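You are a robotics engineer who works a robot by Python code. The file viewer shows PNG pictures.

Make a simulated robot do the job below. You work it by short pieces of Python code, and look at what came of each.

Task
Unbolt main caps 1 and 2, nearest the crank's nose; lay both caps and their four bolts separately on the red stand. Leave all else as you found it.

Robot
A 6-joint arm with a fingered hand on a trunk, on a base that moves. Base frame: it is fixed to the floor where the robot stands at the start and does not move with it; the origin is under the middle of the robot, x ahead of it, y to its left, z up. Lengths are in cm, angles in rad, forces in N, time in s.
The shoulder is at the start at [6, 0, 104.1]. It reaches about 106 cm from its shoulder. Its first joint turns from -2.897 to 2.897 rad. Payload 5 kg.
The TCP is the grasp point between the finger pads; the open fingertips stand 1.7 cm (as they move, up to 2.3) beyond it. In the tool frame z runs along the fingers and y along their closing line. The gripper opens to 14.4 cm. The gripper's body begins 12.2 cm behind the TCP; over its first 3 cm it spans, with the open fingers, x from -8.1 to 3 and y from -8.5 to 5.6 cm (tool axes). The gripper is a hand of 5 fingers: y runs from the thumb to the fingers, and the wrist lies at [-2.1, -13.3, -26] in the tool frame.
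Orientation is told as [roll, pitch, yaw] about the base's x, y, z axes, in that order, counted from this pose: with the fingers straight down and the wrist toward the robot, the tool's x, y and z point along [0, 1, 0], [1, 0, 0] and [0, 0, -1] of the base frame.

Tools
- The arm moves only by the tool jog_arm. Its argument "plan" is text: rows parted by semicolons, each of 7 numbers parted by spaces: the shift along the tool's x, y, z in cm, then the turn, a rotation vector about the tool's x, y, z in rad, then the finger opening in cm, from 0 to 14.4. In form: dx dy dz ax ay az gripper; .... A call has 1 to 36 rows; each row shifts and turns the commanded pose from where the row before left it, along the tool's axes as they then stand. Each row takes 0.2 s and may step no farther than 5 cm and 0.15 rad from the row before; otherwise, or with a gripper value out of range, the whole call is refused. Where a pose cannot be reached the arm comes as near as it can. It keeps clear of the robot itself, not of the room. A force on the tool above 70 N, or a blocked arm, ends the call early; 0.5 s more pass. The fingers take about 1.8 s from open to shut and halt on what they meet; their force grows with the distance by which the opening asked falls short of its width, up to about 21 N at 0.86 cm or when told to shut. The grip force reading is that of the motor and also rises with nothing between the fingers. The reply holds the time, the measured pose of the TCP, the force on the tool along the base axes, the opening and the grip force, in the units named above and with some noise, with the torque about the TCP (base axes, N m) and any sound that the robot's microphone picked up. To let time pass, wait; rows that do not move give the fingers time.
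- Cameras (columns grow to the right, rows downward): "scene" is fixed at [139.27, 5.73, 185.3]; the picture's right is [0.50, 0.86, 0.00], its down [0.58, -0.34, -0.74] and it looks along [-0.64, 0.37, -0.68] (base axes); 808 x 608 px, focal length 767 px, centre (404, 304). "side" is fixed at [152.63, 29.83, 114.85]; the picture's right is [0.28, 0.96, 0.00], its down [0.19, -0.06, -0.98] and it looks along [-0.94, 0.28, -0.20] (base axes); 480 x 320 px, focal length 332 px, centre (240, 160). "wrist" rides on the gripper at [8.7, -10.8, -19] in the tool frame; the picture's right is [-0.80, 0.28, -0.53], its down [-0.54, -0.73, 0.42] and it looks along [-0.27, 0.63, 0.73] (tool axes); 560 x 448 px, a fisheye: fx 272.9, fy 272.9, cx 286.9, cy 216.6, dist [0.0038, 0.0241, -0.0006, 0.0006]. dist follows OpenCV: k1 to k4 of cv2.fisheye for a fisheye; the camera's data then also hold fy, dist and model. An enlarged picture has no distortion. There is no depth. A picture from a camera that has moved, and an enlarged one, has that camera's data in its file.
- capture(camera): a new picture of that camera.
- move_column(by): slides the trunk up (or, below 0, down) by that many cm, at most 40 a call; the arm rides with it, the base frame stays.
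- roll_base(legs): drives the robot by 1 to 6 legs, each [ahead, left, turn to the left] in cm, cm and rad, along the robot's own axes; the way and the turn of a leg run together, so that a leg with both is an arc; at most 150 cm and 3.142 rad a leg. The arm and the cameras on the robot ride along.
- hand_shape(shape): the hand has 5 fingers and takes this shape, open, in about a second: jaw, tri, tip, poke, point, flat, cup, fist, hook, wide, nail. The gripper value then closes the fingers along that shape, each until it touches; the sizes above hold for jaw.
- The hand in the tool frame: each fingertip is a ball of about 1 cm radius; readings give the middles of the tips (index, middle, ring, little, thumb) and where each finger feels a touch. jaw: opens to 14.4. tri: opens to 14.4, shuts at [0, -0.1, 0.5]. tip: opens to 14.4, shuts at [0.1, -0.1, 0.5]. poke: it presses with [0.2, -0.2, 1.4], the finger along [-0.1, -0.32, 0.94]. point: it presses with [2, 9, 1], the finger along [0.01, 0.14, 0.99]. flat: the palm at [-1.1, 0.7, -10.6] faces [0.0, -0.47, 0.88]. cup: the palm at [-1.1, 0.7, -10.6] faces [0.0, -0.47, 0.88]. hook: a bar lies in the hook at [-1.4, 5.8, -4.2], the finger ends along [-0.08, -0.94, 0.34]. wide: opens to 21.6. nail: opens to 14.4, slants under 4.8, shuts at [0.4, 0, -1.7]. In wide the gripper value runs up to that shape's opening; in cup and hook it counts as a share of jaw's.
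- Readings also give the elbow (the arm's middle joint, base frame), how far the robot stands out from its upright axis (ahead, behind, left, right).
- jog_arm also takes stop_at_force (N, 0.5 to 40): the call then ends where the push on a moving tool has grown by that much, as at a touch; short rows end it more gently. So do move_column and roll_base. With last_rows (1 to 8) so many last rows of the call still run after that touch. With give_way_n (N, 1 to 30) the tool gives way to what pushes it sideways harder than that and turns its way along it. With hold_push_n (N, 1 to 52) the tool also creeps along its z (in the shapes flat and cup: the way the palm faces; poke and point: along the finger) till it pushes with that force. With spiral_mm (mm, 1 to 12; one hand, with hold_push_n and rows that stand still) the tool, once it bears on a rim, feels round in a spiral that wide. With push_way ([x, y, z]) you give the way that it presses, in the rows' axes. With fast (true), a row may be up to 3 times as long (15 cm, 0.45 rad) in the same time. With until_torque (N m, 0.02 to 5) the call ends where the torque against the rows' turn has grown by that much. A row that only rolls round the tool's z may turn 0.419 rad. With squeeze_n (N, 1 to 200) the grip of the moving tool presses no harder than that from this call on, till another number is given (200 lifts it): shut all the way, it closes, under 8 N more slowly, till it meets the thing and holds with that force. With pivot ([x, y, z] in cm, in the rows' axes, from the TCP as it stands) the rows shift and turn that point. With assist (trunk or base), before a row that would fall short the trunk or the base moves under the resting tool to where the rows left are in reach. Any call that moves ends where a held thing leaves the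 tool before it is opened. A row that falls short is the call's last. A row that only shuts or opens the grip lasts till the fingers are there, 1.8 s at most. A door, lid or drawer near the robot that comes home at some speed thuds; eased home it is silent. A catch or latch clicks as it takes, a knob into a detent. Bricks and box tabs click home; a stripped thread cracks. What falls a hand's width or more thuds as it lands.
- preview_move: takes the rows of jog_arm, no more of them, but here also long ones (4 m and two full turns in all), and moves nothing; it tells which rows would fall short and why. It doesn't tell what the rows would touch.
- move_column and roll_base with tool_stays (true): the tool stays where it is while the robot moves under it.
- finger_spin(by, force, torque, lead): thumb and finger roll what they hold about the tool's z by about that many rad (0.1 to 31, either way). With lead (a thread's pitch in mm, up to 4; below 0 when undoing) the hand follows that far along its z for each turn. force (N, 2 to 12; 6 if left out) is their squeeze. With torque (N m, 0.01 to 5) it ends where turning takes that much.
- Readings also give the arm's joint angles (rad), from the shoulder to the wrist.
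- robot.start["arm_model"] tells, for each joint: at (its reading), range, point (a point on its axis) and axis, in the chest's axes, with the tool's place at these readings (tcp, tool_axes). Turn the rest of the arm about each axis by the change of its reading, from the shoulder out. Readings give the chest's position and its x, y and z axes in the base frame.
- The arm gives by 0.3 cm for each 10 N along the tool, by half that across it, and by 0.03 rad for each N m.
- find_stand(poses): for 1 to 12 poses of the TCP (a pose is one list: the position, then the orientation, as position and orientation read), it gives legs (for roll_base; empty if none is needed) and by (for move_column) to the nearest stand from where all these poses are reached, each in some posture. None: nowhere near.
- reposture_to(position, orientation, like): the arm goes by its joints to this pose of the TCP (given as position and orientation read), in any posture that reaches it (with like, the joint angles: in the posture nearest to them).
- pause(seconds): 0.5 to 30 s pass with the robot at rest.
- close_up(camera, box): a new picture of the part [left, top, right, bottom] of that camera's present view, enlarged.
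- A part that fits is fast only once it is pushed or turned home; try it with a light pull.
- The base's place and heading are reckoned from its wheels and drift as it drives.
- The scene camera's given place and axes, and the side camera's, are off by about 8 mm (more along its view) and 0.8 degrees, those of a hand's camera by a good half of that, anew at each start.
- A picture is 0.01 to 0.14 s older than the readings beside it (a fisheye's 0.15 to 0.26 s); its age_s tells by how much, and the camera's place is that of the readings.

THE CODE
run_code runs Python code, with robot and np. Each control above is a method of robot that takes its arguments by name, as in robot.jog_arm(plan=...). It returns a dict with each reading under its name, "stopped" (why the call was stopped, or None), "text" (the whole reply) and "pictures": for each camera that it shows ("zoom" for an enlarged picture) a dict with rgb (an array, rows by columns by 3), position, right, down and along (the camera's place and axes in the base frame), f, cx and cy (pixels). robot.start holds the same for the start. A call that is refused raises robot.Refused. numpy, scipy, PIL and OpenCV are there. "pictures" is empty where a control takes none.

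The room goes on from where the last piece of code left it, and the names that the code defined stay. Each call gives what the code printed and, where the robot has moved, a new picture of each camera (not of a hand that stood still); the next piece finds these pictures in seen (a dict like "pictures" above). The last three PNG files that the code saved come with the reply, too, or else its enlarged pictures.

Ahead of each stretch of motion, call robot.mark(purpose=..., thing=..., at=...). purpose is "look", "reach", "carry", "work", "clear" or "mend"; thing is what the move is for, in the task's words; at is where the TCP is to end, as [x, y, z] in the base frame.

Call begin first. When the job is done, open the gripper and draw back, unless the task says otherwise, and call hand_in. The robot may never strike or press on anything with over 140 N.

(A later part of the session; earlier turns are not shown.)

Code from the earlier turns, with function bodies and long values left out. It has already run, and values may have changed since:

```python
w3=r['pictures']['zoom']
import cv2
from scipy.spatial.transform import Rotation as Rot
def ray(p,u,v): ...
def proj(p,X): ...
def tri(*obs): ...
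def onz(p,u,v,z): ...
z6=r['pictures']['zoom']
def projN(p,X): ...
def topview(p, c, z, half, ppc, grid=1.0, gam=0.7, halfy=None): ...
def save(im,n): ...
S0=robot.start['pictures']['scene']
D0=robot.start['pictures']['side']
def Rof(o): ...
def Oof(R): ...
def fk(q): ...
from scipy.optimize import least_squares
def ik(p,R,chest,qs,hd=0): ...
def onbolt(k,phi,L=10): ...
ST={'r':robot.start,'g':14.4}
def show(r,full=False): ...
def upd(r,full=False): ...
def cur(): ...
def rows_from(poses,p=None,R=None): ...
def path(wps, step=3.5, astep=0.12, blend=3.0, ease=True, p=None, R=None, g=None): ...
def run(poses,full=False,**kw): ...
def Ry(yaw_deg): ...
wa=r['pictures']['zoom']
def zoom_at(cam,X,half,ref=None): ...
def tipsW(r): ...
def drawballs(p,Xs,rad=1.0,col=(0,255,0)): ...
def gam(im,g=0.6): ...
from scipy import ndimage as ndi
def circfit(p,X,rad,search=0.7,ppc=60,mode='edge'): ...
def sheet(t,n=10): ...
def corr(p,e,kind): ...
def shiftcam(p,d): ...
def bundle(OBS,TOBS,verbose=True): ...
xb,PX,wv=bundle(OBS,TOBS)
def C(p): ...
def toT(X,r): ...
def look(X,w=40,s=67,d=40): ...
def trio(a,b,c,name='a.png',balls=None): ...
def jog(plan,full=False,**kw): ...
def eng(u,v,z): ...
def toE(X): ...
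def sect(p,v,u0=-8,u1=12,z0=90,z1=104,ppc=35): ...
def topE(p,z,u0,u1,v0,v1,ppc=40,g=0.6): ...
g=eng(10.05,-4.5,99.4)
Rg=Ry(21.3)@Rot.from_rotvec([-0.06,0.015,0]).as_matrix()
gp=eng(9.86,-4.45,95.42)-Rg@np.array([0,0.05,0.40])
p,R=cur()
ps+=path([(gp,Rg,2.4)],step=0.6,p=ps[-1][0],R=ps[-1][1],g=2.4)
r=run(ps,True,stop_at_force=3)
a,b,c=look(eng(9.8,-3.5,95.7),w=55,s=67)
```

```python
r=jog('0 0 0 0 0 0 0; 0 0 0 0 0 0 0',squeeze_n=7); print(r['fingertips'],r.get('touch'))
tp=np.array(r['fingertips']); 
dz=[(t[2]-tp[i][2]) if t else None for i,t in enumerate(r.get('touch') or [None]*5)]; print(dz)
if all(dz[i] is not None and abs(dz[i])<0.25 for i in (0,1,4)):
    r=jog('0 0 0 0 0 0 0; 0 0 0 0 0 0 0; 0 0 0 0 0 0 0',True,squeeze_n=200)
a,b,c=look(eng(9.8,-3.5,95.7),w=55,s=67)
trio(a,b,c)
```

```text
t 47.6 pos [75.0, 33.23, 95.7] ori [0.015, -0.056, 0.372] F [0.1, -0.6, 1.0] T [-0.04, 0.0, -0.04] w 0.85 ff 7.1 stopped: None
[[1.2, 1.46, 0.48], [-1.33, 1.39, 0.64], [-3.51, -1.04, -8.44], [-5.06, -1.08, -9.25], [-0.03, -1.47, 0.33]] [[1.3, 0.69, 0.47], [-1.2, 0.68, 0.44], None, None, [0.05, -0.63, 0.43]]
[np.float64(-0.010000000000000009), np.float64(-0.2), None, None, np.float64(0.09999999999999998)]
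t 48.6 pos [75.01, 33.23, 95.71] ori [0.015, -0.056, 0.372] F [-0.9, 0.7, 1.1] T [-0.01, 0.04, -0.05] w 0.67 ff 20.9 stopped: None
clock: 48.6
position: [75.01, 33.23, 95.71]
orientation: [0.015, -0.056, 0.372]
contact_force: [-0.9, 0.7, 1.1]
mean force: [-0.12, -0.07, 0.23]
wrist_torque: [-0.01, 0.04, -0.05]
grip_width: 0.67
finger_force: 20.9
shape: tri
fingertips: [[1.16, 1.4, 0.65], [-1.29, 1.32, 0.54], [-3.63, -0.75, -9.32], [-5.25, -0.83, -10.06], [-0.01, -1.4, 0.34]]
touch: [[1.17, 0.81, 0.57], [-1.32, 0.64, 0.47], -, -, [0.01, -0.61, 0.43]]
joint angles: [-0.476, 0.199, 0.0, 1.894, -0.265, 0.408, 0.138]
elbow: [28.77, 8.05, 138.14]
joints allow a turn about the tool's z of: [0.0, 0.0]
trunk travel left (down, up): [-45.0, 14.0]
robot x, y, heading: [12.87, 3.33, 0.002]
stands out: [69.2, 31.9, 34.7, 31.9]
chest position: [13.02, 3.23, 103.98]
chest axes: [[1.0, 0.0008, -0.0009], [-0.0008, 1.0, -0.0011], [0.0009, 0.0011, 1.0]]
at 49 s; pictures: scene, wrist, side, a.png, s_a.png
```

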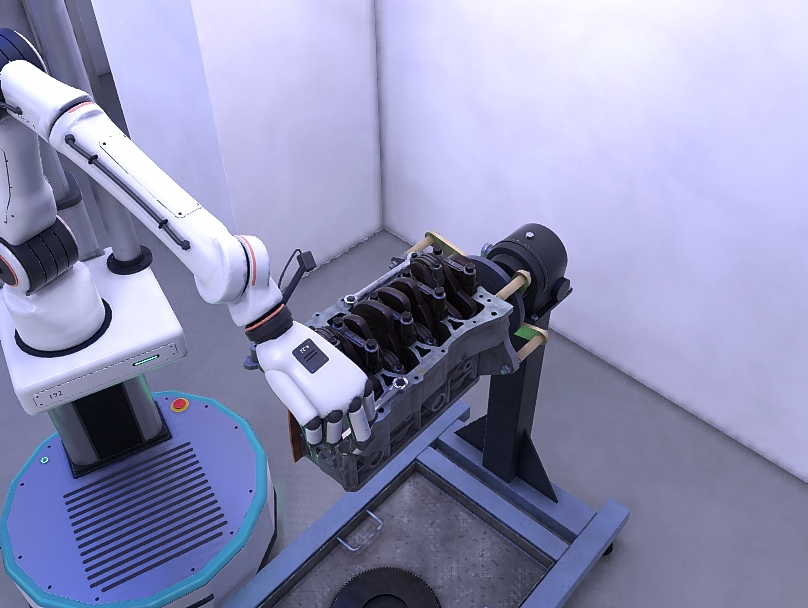

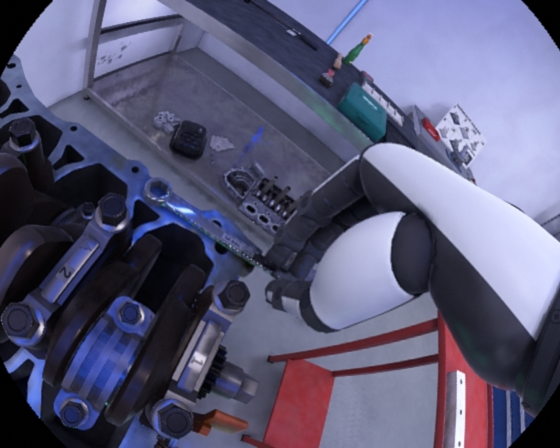

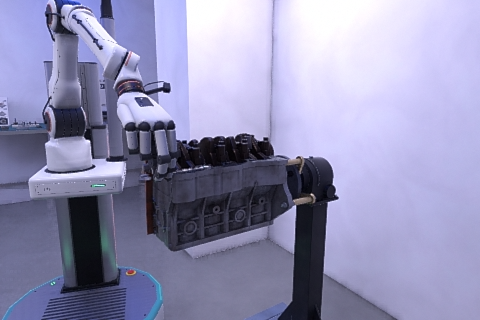

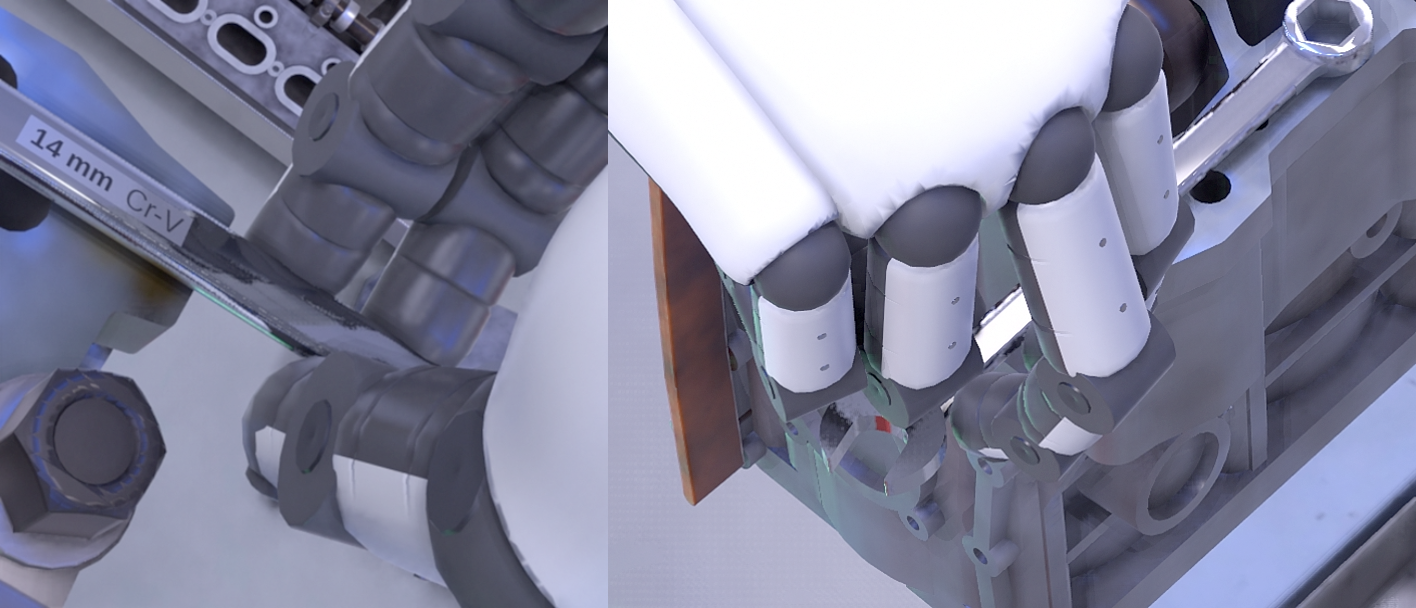

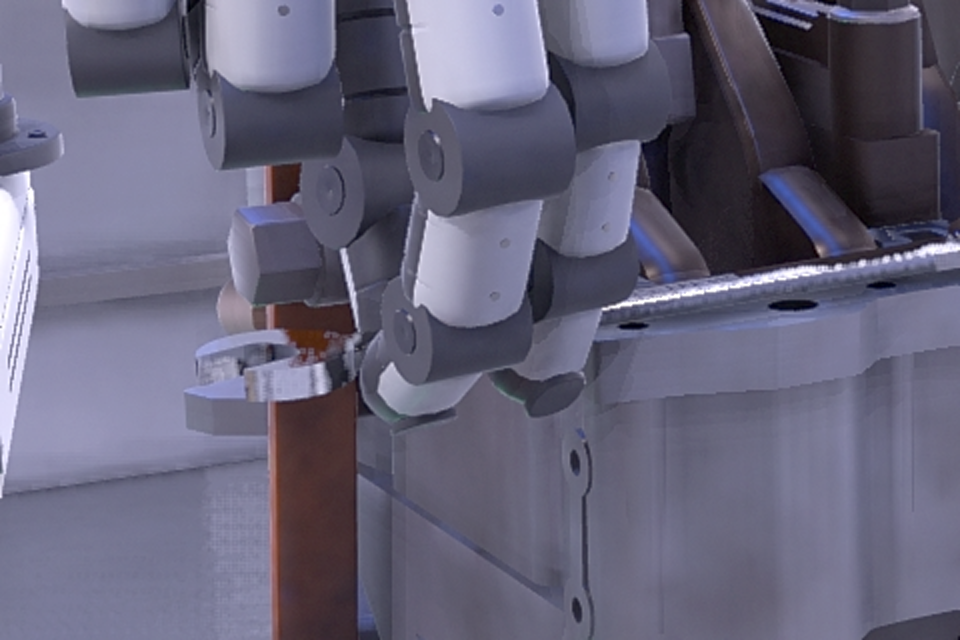

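```python
RG3=ST['r']
def hexscore(p,X,angs,af=1.4,h=1.0):
    g=ndi.gaussian_filter(gam(p['rgb'],0.5).astype(float),(1.0,1.0,0))
    gy=np.gradient(g,axis=0); gx=np.gradient(g,axis=1)
    out=[]
    vd=p['position']-X
    for an in angs:
        th=np.radians(an+60*np.arange(7)); V=np.c_[np.cos(th),np.sin(th),0*th]*af/np.sqrt(3)
        segs=[]
        for i in range(6):
            nrm=(V[i]+V[i+1]); front=nrm@vd>0
            if front: segs.append((X+V[i]-[0,0,h],X+V[i+1]-[0,0,h],1.0))
            else: segs.append((X+V[i]-[0,0,.08],X+V[i+1]-[0,0,.08],0.7))
            nprev=(V[i]+V[(i-1)%6])
            if front or nprev@vd>0: segs.append((X+V[i]-[0,0,.15],X+V[i]-[0,0,h],1.0))
        s=0
        for A,Bq,w in segs:
            t=np.linspace(0.08,0.92,14)[:,None]; u,v=projN(p,A+(Bq-A)*t); d=np.array([u[-1]-u[0],v[-1]-v[0]]); L=np.linalg.norm(d); n=np.array([-d[1],d[0]])/max(L,1e-6)
            e=np.array([ndi.map_coordinates(gx[...,ch],[v,u],order=1)*n[0]+ndi.map_coordinates(gy[...,ch],[v,u],order=1)*n[1] for ch in range(3)])
            s+=w*L*np.sqrt(np.linalg.norm(e,axis=0)).mean()
        out.append(s)
    return np.array(out)
def drawhex(p,X,an,af=1.4,h=1.0,half=1.5,size=300,im=None):
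    u,v=proj(p,X-[0,0,0.4]); sc=p['f']/((X-p['position'])@p['along']); k=size/(2*half*sc)
    M=np.array([[k,0,size/2-k*u],[0,k,size/2-k*v]]); im=gam(cv2.warpAffine(p['rgb'],M,(size,size),flags=cv2.INTER_CUBIC),0.5)
    th=np.radians(an+60*np.arange(6)); V=np.c_[np.cos(th),np.sin(th),0*th]*af/np.sqrt(3)
    for Vv in V:
        for dz,col in ((0.13,(0,255,0)),(h,(255,0,0))):
            q=M@np.r_[proj(p,X+Vv-[0,0,dz]),1]; cv2.circle(im,(int(q[0]*16),int(q[1]*16)),28,col,-1,cv2.LINE_AA,4)
    return im
def boltfit(p,k,search=0.3,X=None):
    Y,_,_=circfit(p,PX[k] if X is None else X,0.445,search=search)
    angs=np.arange(0,60,1.0); s=hexscore(p,Y,angs); s=ndi.gaussian_filter1d(s,1,mode='wrap'); an=angs[s.argmax()]
    return Y,an,(s.max()-s.mean())/s.std()
Wc=robot.capture(camera='wrist')['pictures']['wrist']
tiles=[]
for k in ['1f','2f','1n','2n']:
    zc=C(zoom_at('wrist',PX[k],30,Wc))
    for nm,pp in [('S',C(z6)),('W0',C(w3)),('W1',C(wa)),('now',zc)]:
        Y,an,q=boltfit(pp,k); print(k,nm,Y-PX[k],an,round(q,1)); tiles.append(drawhex(pp,Y,an))
save(sheet(tiles,4),'a.png')
```

```text
1f S [-0.01  0.    0.  ] 12.0 1.7
1f W0 [-0.03 -0.19  0.  ] 10.0 2.0
1f W1 [-0.05  0.07  0.  ] 11.0 1.6
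1f now [-0.15 -0.06  0.  ] 12.0 1.7
2f S [0. 0. 0.] 15.0 1.8
2f W0 [ 0.2  -0.14  0.  ] 3.0 1.9
2f W1 [-0.06  0.07  0.  ] 14.0 1.7
2f now [-0.13 -0.1   0.  ] 14.0 1.7
1n S [0. 0. 0.] 47.0 2.1
1n W0 [-0.03 -0.19  0.  ] 46.0 1.8
1n W1 [-0.06  0.06  0.  ] 46.0 1.9
1n now [-0.11 -0.07  0.  ] 45.0 2.6
2n S [ 0. -0.  0.] 20.0 2.3
2n W0 [-0.03 -0.19  0.  ] 19.0 1.9
2n W1 [-0.07  0.06  0.  ] 19.0 1.9
2n now [-0.1  -0.11  0.  ] 19.0 2.2
at 49 s; pictures: a.png
```

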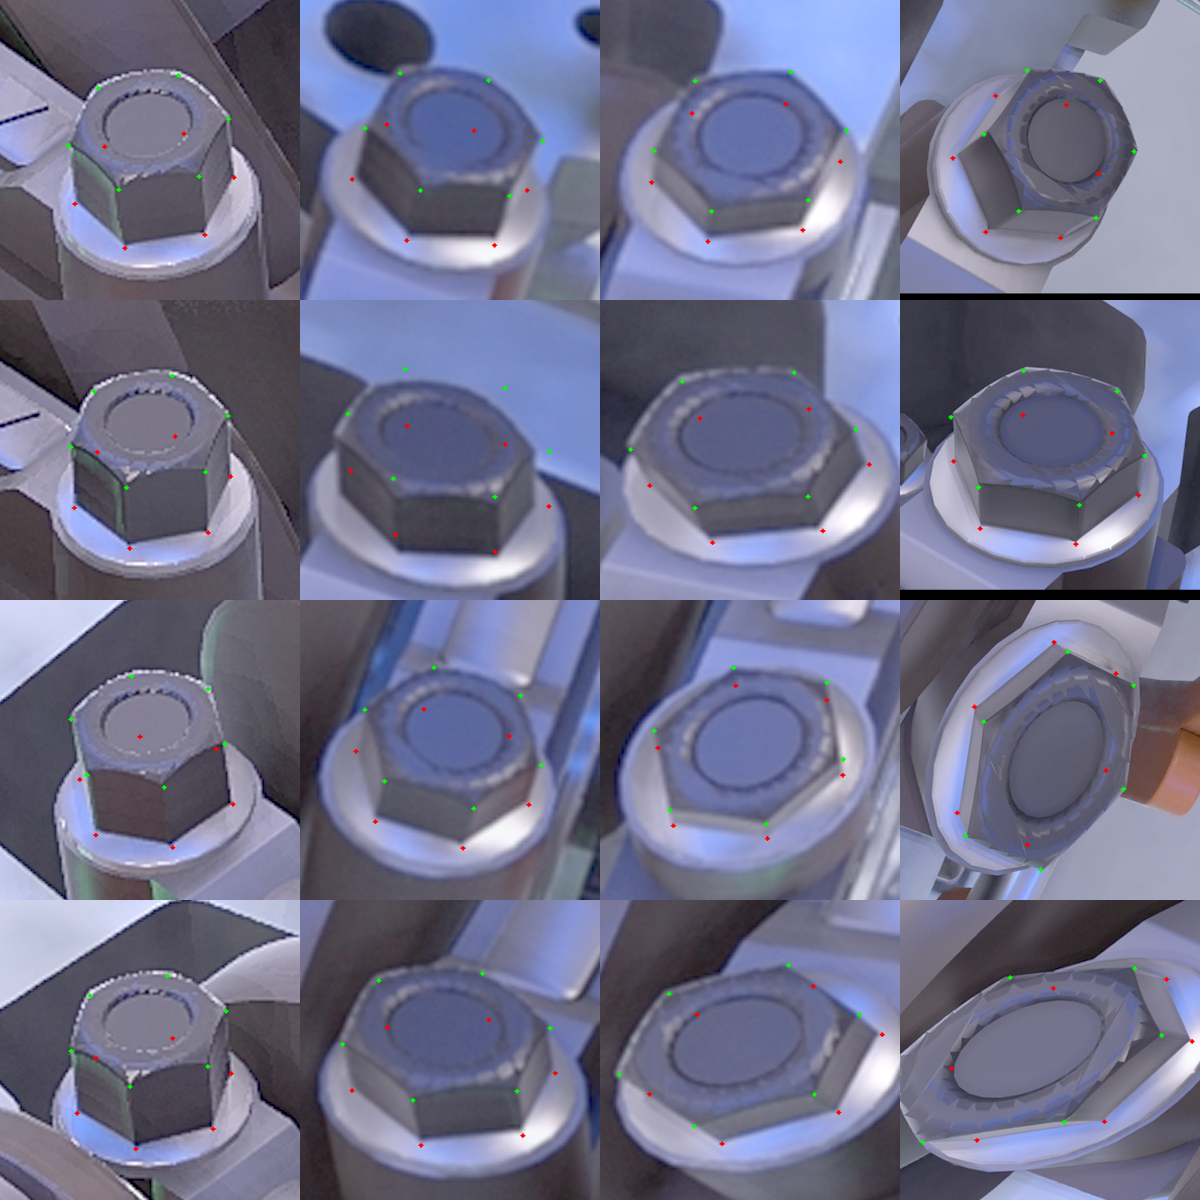

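```python
HEX={'1f':11.3,'2f':14.3,'1n':46.0,'2n':19.3}
robot.mark(purpose='carry',thing='14 mm spanner',at=[75.9,26.2,101.2])
p,R=cur()
r=run(path([(p+[0,0,3.0],R,0)],step=0.8),True)
def ringlook(X,w=24):
    Wc=robot.capture(camera='wrist')['pictures']['wrist']
    return C(zoom_at('wrist',X,w,Wc)),C(zoom_at('scene',X,67,S0)),C(zoom_at('side',X,40,D0))
p,R=cur(); X=p+R@[12.6,0.3,0.1]
a,b,c=ringlook(X)
def crop(pz,X,half=2.0,size=600,g=0.7):
    u,v=proj(pz,X); sc=pz['f']/((X-pz['position'])@pz['along']); k=size/(2*half*sc)
    M=np.array([[k,0,size/2-k*u],[0,k,size/2-k*v]]); q=dict(pz); q['rgb']=gam(cv2.warpAffine(pz['rgb'],M,(size,size),flags=cv2.INTER_CUBIC),g)
    q['f']=pz['f']*k; q['cx']=pz['cx']*k+M[0,2]; q['cy']=pz['cy']*k+M[1,2]; return q
ca,cb,cc=crop(a,X),crop(b,X,g=1),crop(c,X)
save(np.hstack([ca['rgb'],cb['rgb'],cc['rgb']]),'a.png')
c2=C(zoom_at('side',p+R@[3,0,0.4],45,D0)); save(cv2.resize(gam(c2['rgb'],0.7),(960,640),interpolation=cv2.INTER_CUBIC),'b.png')
```

```text
t 49.9 pos [74.9, 33.18, 98.67] ori [0.012, -0.055, 0.372] F [0.4, 0.2, -0.9] T [-0.04, 0.0, 0.02] w 0.67 ff 20.8 stopped: None
clock: 49.9
position: [74.9, 33.18, 98.67]
orientation: [0.012, -0.055, 0.372]
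contact_force: [0.4, 0.2, -0.9]
wrist_torque: [-0.04, 0.0, 0.02]
grip_width: 0.67
finger_force: 20.8
shape: tri
fingertips: [[1.16, 1.4, 0.65], [-1.29, 1.32, 0.54], [-3.51, -0.6, -9.38], [-5.25, -0.83, -10.06], [-0.01, -1.4, 0.34]]
touch: [[1.14, 0.7, 0.49], [-1.27, 0.57, 0.41], -, -, [-0.04, -0.6, 0.41]]
joint angles: [-0.478, 0.164, 0.0, 1.857, -0.265, 0.489, 0.094]
elbow: [27.35, 7.56, 138.47]
joints allow a turn about the tool's z of: [0.0, 0.0]
trunk travel left (down, up): [-45.0, 14.0]
robot x, y, heading: [12.87, 3.33, 0.002]
stands out: [69.1, 31.9, 34.7, 31.9]
chest position: [13.02, 3.22, 103.97]
chest axes: [[1.0, 0.0008, -0.0009], [-0.0008, 1.0, -0.0011], [0.0009, 0.0011, 1.0]]
at 50 s; pictures: scene, wrist, side, a.png, b.png
```

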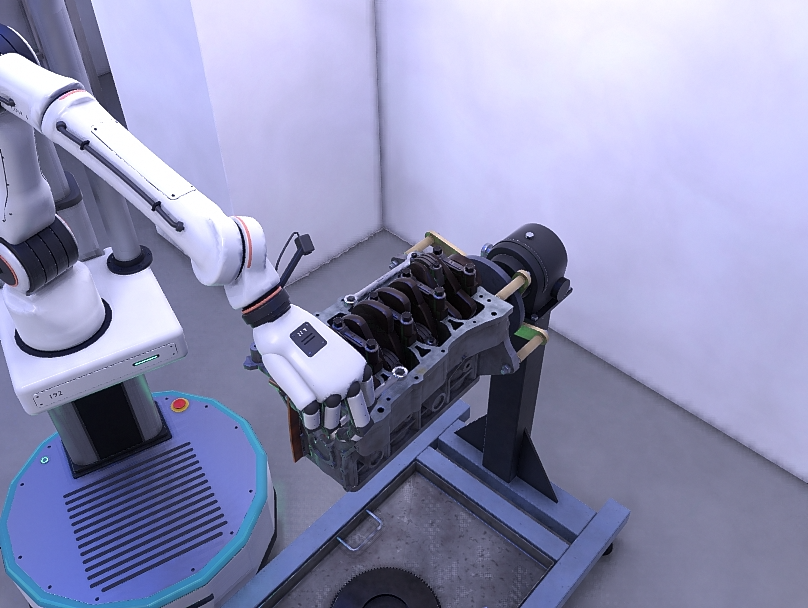

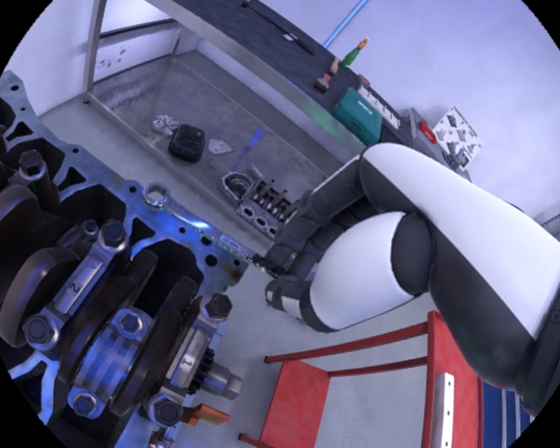

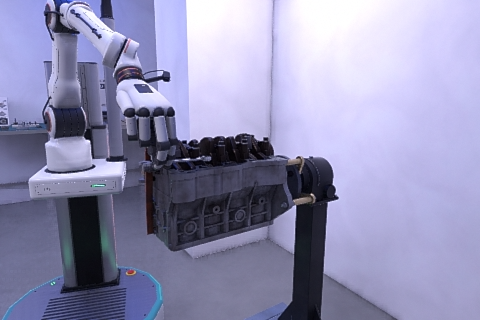

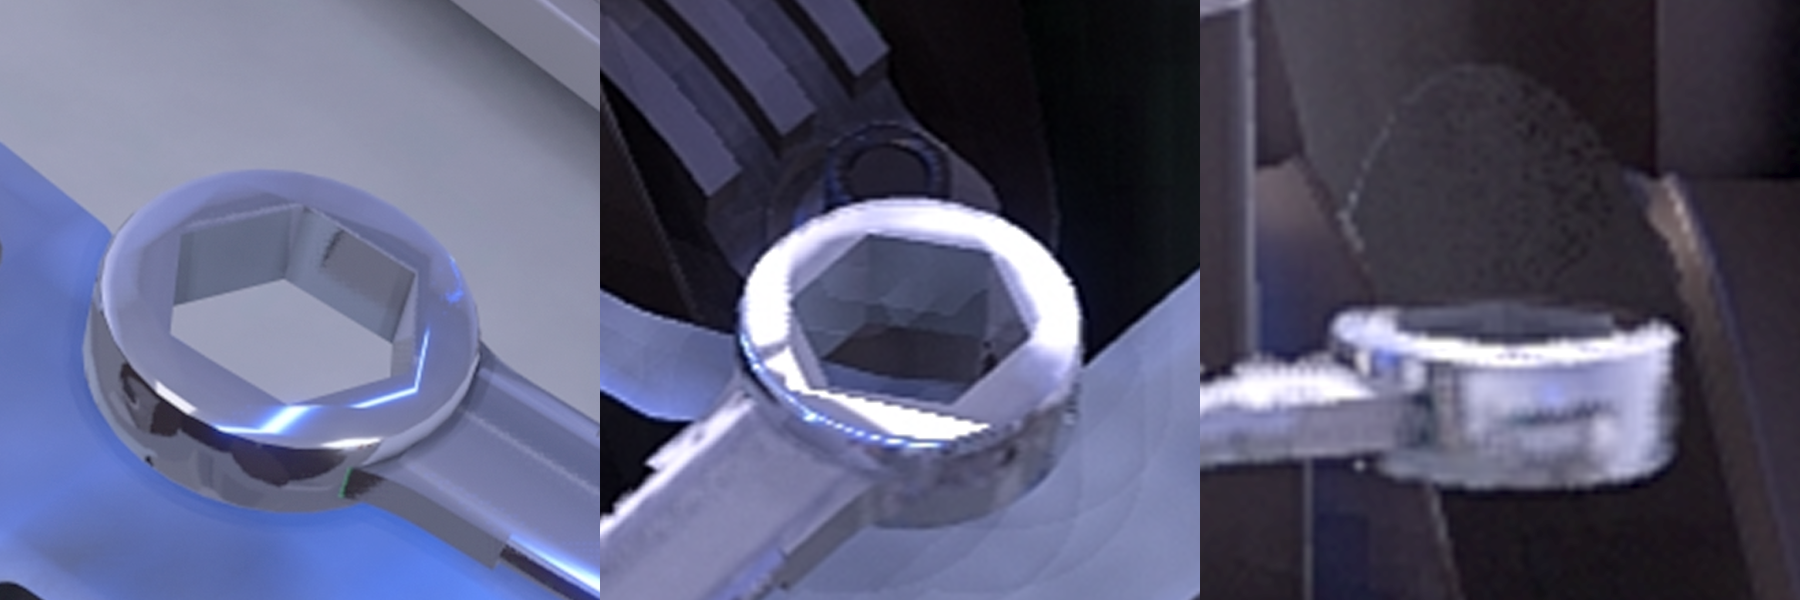

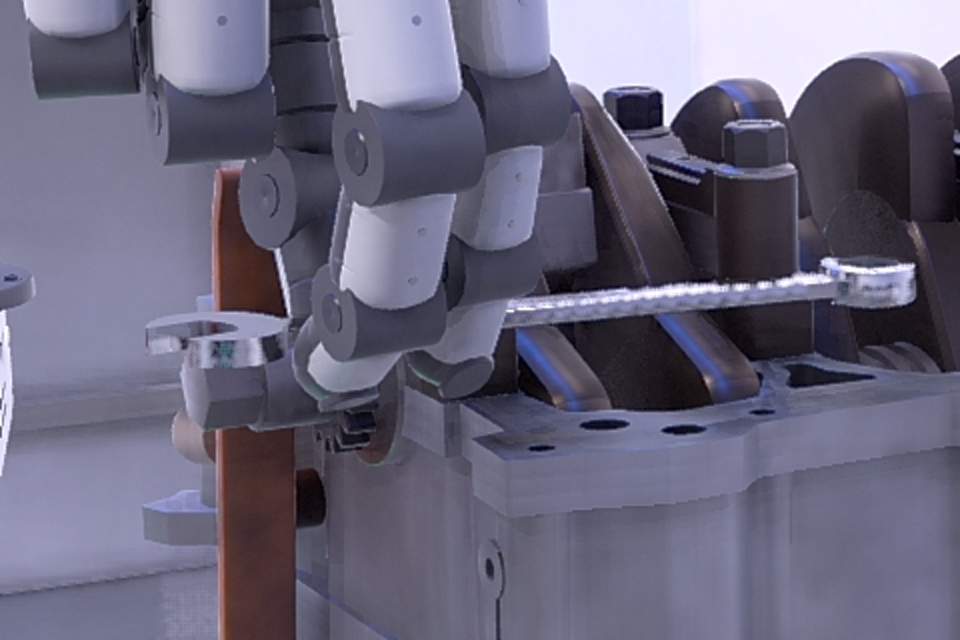

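```python
# manual hex clicks -> pose
def fitring(obs,X0,R0_):
    def res(x):
        Rr=R0_@Rot.from_rotvec(x[3:6]).as_matrix(); out=[]
        for pz,pts in obs:
            for (i,zz,uv) in pts:
                th=np.radians(60*i); P=x[:3]+Rr@np.array([x[6]*np.cos(th),x[6]*np.sin(th),zz*x[7]])
                out+=list(proj(pz,P)-uv)
        return np.array(out+[(x[7]-0.40)*100])
    s=least_squares(res,np.r_[X0,0,0,0,0.85,0.4]); return s.x[:3],R0_@Rot.from_rotvec(s.x[3:6]).as_matrix(),s.x[6:],np.abs(s.fun).max()
p,R=cur()
# ring frame = tool-like axes: x from handle to ring, y toward fingers, z down
obs=[(ca,[(0,-1,(181,237)),(1,-1,(301,205)),(2,-1,(416,270)),(3,-1,(411,384)),(5,-1,(171,333)),(1,1,(287,279)),(2,1,(392,344))]),
     (cb,[(0,-1,(392,254)),(1,-1,(431,331)),(2,-1,(350,403)),(4,-1,(188,301)),(5,-1,(270,233))])]
Xr,Rr,dims,e=fitring(obs,X,R); print(Xr,dims,e,'tool',toT(Xr,ST['r']),np.degrees(Rot.from_matrix(R.T@Rr).as_rotvec()),'world',np.degrees(Oof(Rr)))
PROF=[(1.155,0.33),(1.155,-0.33),(1.12,0.41),(1.12,-0.41),(1.05,0.45),(1.05,-0.45)]
def silh(pz,Xc,Rr,n=120):
    th=np.linspace(0,2*np.pi,72,endpoint=False)
    P=np.vstack([np.c_[r_*np.cos(th),r_*np.sin(th),np.full(72,z_)] for r_,z_ in PROF]); A=np.tile(th,len(PROF))
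    u,v=projN(pz,Xc+P@Rr.T); uv=np.c_[u,v]
    from scipy.spatial import ConvexHull
    h=ConvexHull(uv).vertices; H=uv[h]; Ah=A[h]
    Hn=np.vstack([H,H[:1]]); d=np.r_[0,np.cumsum(np.linalg.norm(np.diff(Hn,axis=0),axis=1))]; t=np.linspace(0,d[-1],n,endpoint=False)
    S=np.c_[np.interp(t,d,Hn[:,0]),np.interp(t,d,Hn[:,1])]; T_=np.roll(S,-1,0)-np.roll(S,1,0); N=np.c_[T_[:,1],-T_[:,0]]; N/=np.linalg.norm(N,axis=1)[:,None]
    ang=Ah[np.minimum(np.searchsorted(d,t,side='right')-1,len(Ah)-1)]
    keep=np.abs((ang%(2*np.pi))-np.pi)>0.75
    return S[keep],N[keep]
def silfit(pz,Xc,Rr,rng=30):
    S,N=silh(pz,Xc,Rr); g=ndi.gaussian_filter(pz['rgb'].astype(float),(2,2,0)); gy=np.gradient(g,axis=0); gx=np.gradient(g,axis=1)
    def sc(o):
        U=o[:,0,None]+S[:,0]; V=o[:,1,None]+S[:,1]
        e=np.array([ndi.map_coordinates(gx[...,ch],[V,U],order=1)*N[:,0]+ndi.map_coordinates(gy[...,ch],[V,U],order=1)*N[:,1] for ch in range(3)])
        return np.sqrt(np.minimum(np.linalg.norm(e,axis=0),12)).mean(1)
    o=np.mgrid[-rng:rng+1:2,-rng:rng+1:2].reshape(2,-1).T.astype(float); b0=o[sc(o).argmax()]
    o=b0+np.mgrid[-2:2.1:0.5,-2:2.1:0.5].reshape(2,-1).T; return proj(pz,Xc)+o[sc(o).argmax()]
def drawring(pz,Xc,Rr,im=None,hexr=0.85):
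    im=pz['rgb'].copy() if im is None else im; S,N=silh(pz,Xc,Rr)
    for s_ in S: cv2.circle(im,(int(s_[0]*16),int(s_[1]*16)),20,(0,255,0),-1,cv2.LINE_AA,4)
    for i in range(6):
        th=np.radians(60*i)
        for zz,col in((-0.4,(255,255,0)),(0.4,(255,0,0))):
            s_=proj(pz,Xc+Rr@[hexr*np.cos(th),hexr*np.sin(th),zz]); cv2.circle(im,(int(s_[0]*16),int(s_[1]*16)),36,col,-1,cv2.LINE_AA,4)
    return im
ua=silfit(ca,Xr,Rr); ub=silfit(cb,Xr,Rr); X2=tri((ca,*ua),(cb,*ub)); print(X2,X2[0]-Xr)
save(np.hstack([drawring(q,X2[0],Rr) for q in (ca,cb,cc)]),'a.png')
```

```text
[70.64 45.07 98.14] [0.83 0.43] 9.111197799859951 tool [12.62  0.32  0.7 ] [ 2.77 -1.98  2.2 ] world [-1.23 -0.39 19.1 ]
(array([70.64, 45.07, 98.13]), array([0.02, 0.02])) [-0. -0. -0.]
at 50 s; pictures: a.png
```

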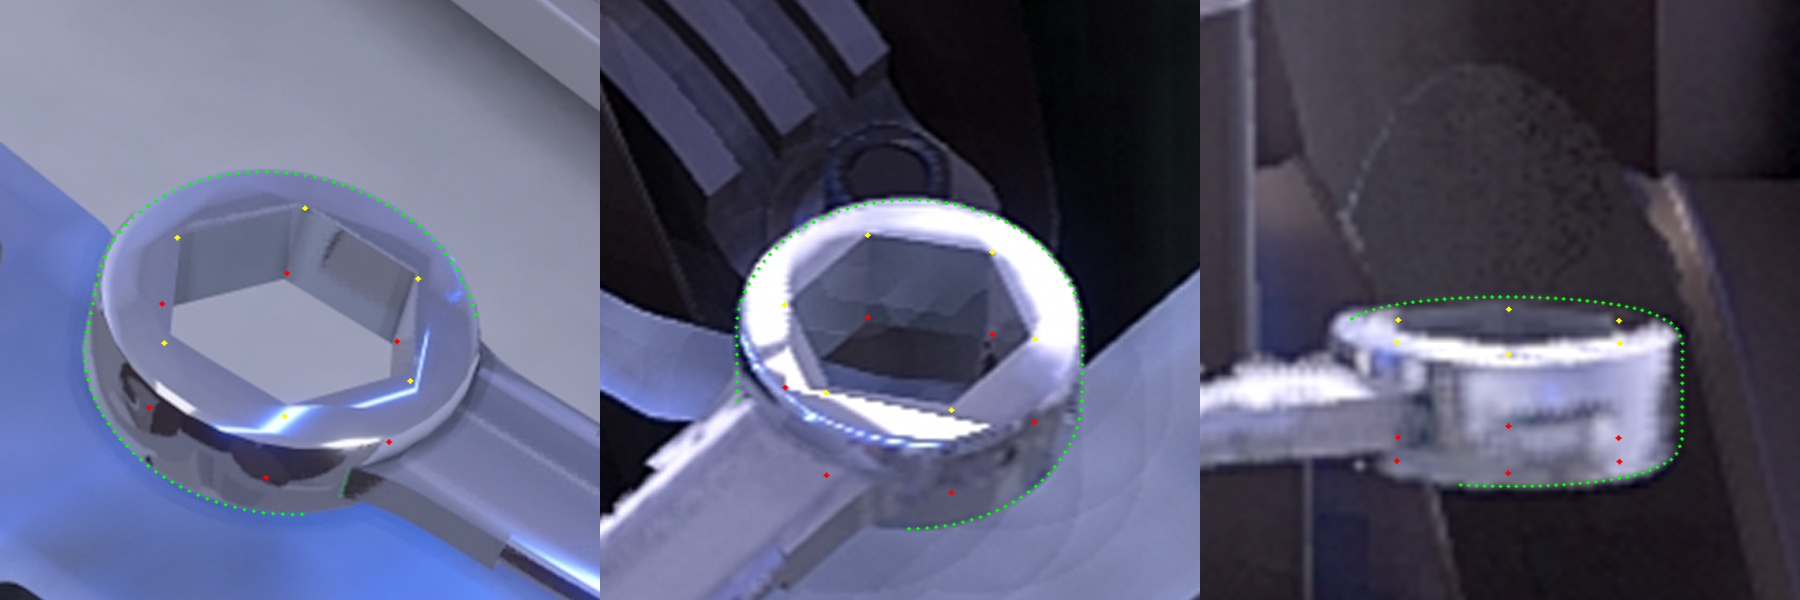

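```python
RING=dict(t=np.array([12.62,0.32,0.70]),R=Rot.from_rotvec(np.radians([2.8,-1.7,1.4])).as_matrix())
def tool_for(Xring,yaw,Rw=None):
    Rr=Ry(yaw) if Rw is None else Rw
    R=Rr@RING['R'].T; return np.array(Xring)-R@RING['t'],R
def ring_now():
    p,R=cur(); return p+R@RING['t'],R@RING['R']
def ringpath(wps,**kw):
    X,Rr=ring_now(); ps=path([(x,Ry(y) if np.isscalar(y) else y,0) for x,y in wps],p=X,R=Rr,g=0,**kw)
    return [(*tool_for(P,0,Q),g) for P,Q,g in ps]
def measure(k=None,Xb=None,w=26,name='a.png'):
    X,Rr=ring_now(); a,b,c=ringlook(X-[0,0,0.4],w)
    ca,cb,cc=[crop(q,X-[0,0,0.4],2.2,g=g) for q,g in ((a,0.7),(b,0.8),(c,0.7))]
    ua=silfit(ca,X,Rr,40); ub=silfit(cb,X,Rr,40); X2,e=tri((ca,*ua),(cb,*ub))
    print('ring',X2,'err',e,'vs model',X2-X,'tool',toT(X2,ST['r']),'ring rpy',np.degrees(Oof(Rr)))
    ims=[drawring(q,X2,Rr) for q in (ca,cb,cc)]
    if k is not None:
        Xb=PX[k] if Xb is None else Xb
        th=np.radians(HEX[k]+60*np.arange(6)); V=np.c_[np.cos(th),np.sin(th),0*th]*0.805
        for q,im in zip((ca,cb,cc),ims):
            for Vv in V:
                for dz in (0.13,0.9):
                    s_=proj(q,Xb+Vv-[0,0,dz]); cv2.circle(im,(int(s_[0]*16),int(s_[1]*16)),36,(0,255,255),-1,cv2.LINE_AA,4)
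            for t in np.linspace(0,6.283,30):
                s_=proj(q,Xb+0.445*np.array([np.cos(t),np.sin(t),0])); cv2.circle(im,(int(s_[0]*16),int(s_[1]*16)),14,(0,255,255),-1,cv2.LINE_AA,4)
        print('ring - bolt',X2-Xb)
    save(np.vstack([np.hstack([ca['rgb'],cb['rgb'],cc['rgb']]),np.hstack(ims)]),name)
    return X2,(ca,cb,cc)
X,Rr=ring_now()
ps=ringpath([(X+[-0.3,-1.5,3.8],23),(PX['1f']+[0,0,1.9],41.3),(PX['1f']+[0,0,1.0],41.3)],step=1.5,astep=0.07,blend=1.0)
print(robot.preview_move(plan=rows_from(ps))['text'])
robot.mark(purpose='carry',thing='spanner onto far bolt of main cap 1',at=list(ps[-1][0]))
r=run(ps,True)
X2,cr=measure('1f')
```

```text
every row is in reach
fingertips at the last pose, as now bent (base frame): [[76.1, 27.9, 102.1], [77.7, 26.0, 102.1], [77.6, 22.5, 111.7], [78.6, 21.1, 112.3], [74.8, 25.1, 102.1]]
t 52.6 pos [75.77, 25.97, 102.49] ori [0.028, -0.051, 0.745] F [-0.7, 0.6, -0.8] T [-0.03, -0.02, -0.03] w 0.67 ff 21.8 stopped: None
clock: 52.6
position: [75.77, 25.97, 102.49]
orientation: [0.028, -0.051, 0.745]
contact_force: [-0.7, 0.6, -0.8]
wrist_torque: [-0.03, -0.02, -0.03]
grip_width: 0.67
finger_force: 21.8
shape: tri
fingertips: [[1.16, 1.4, 0.65], [-1.29, 1.32, 0.54], [-3.51, -0.6, -9.38], [-5.25, -0.83, -10.06], [-0.01, -1.4, 0.34]]
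touch: [[1.2, 0.7, 0.54], [-1.32, 0.55, 0.37], -, -, [0.02, -0.63, 0.38]]
joint angles: [-0.222, 0.152, 0.0, 1.773, 0.365, 0.791, -1.07]
elbow: [28.23, 5.37, 138.65]
joints allow a turn about the tool's z of: [0.349, -1.571]
trunk travel left (down, up): [-45.0, 14.0]
robot x, y, heading: [12.87, 3.33, 0.002]
stands out: [71.0, 31.9, 31.9, 31.9]
chest position: [13.03, 3.2, 103.98]
chest axes: [[1.0, 0.0008, -0.001], [-0.0008, 1.0, -0.0008], [0.001, 0.0008, 1.0]]
ring [ 67.52  35.56 101.99] err [0. 0.] vs model [ 0.07  0.07 -0.17] tool [12.62  0.42  0.87] ring rpy [-0.06 -0.1  41.32]
ring - bolt [-0.1  -0.04  0.87]
at 53 s; pictures: scene, wrist, side, a.png
```

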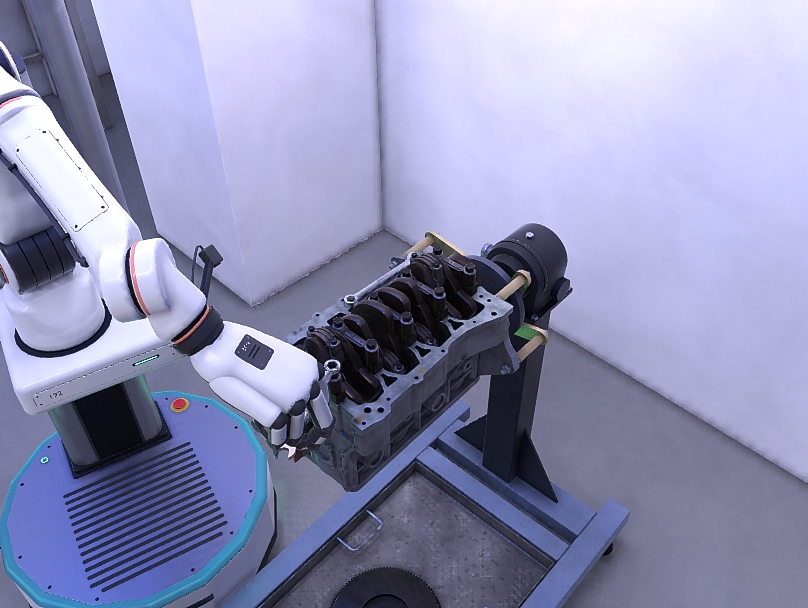

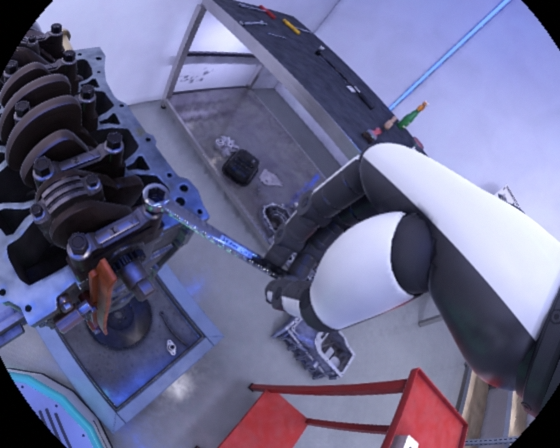

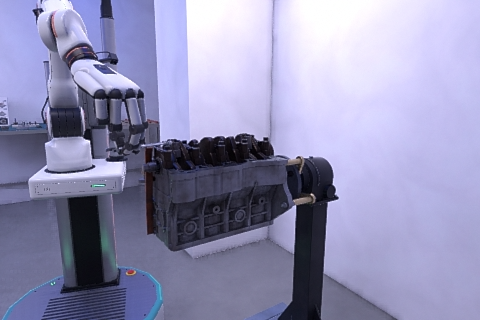

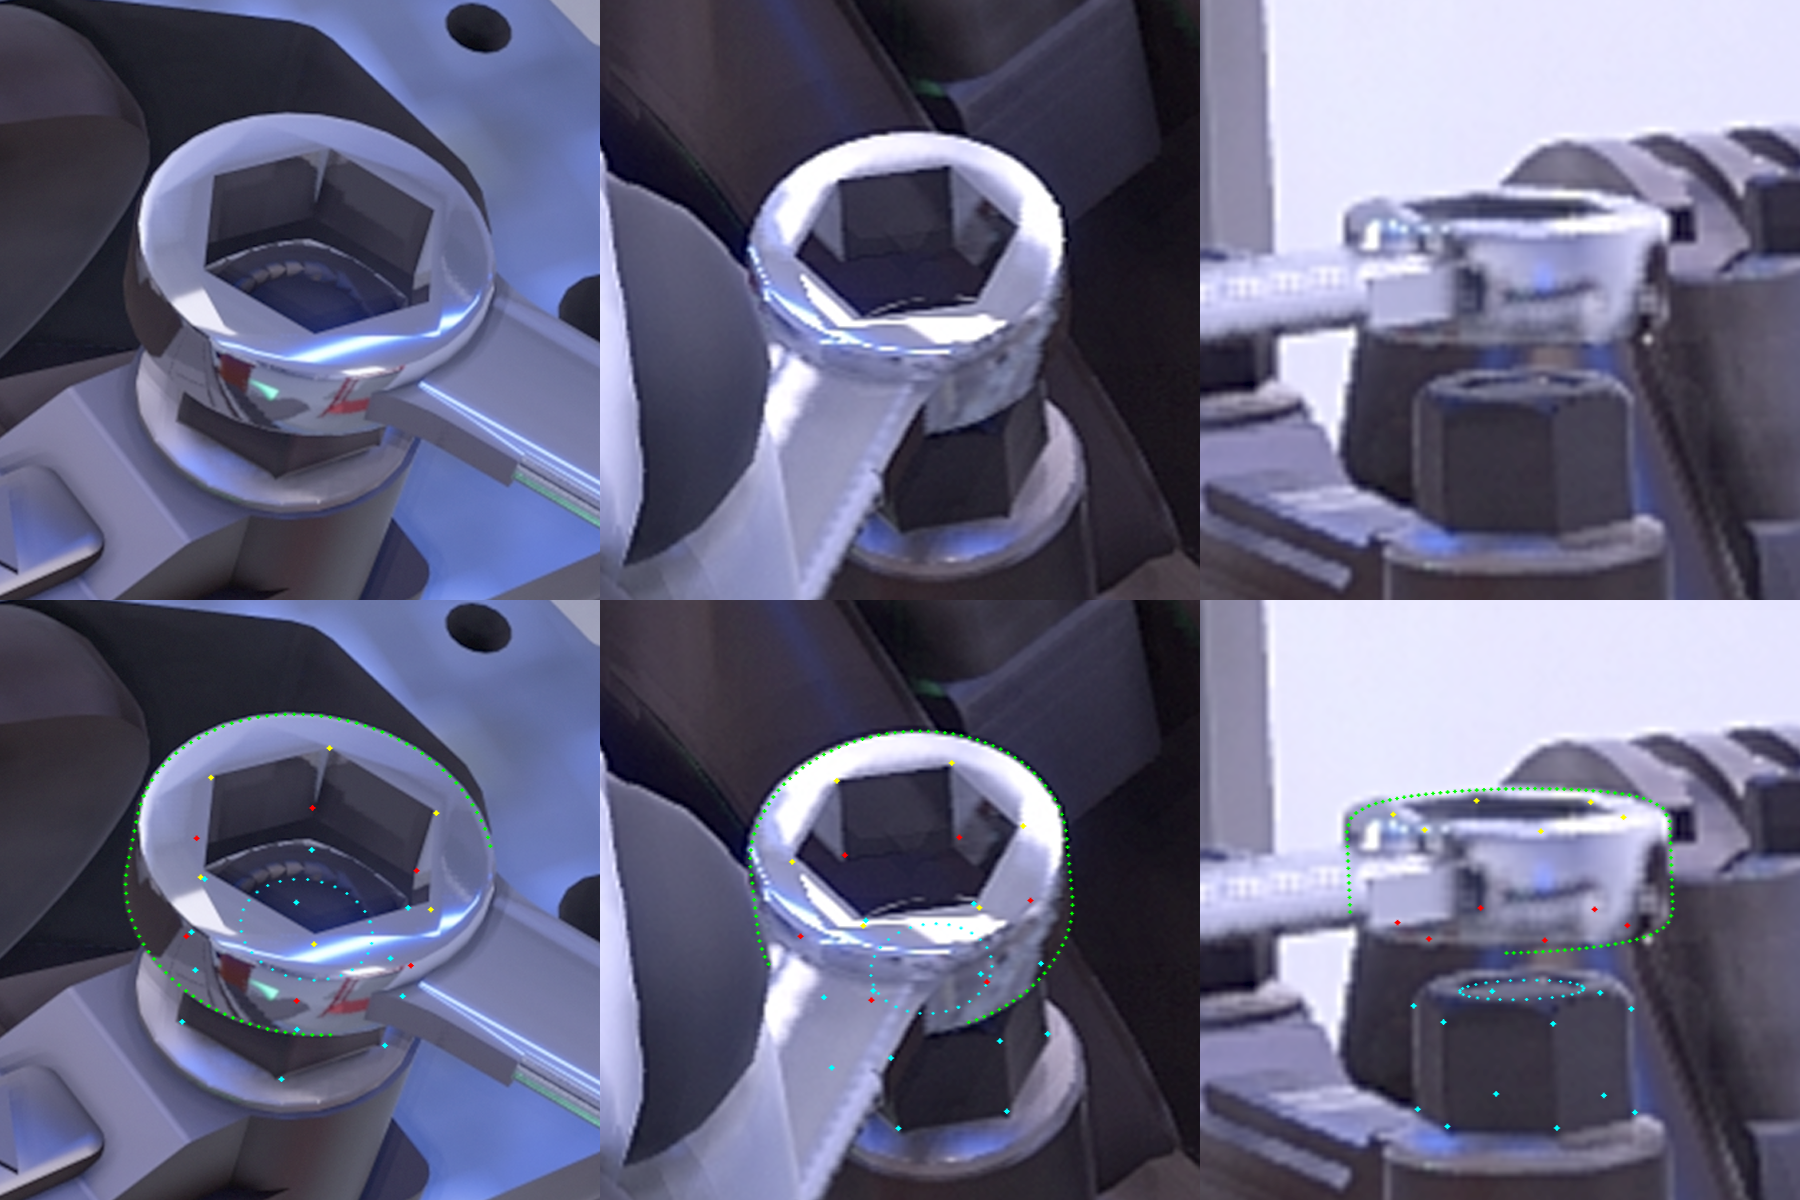

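```python
def setring(X2):
    t=toT(X2,ST['r']); RING['t']=t
    RING['R']=Rot.from_rotvec([np.radians(2.8),-np.arctan((t[2]-0.35)/t[0]),np.arctan((t[1]-0.03)/t[0])]).as_matrix()
setring(X2)
ps=ringpath([(PX['1f']+[0,0,0.55],41.3)],step=0.2,astep=0.01,blend=0.1)
r=run(ps,stop_at_force=2)
X2,cr=measure('1f')
```

```text
t 54.2 pos [75.95, 26.25, 102.01] ori [0.036, -0.056, 0.752] F [-0.7, -0.2, -0.7] T [-0.01, -0.08, 0.0] w 0.67 ff 21.1 stopped: None
ring [ 67.52  35.59 101.51] err [0.06 0.06] vs model [-0.11 -0.19 -0.11] tool [12.56  0.2   0.97] ring rpy [-0.25 -0.38 41.38]
ring - bolt [-0.1  -0.01  0.39]
at 54 s; pictures: scene, wrist, side, a.png
```

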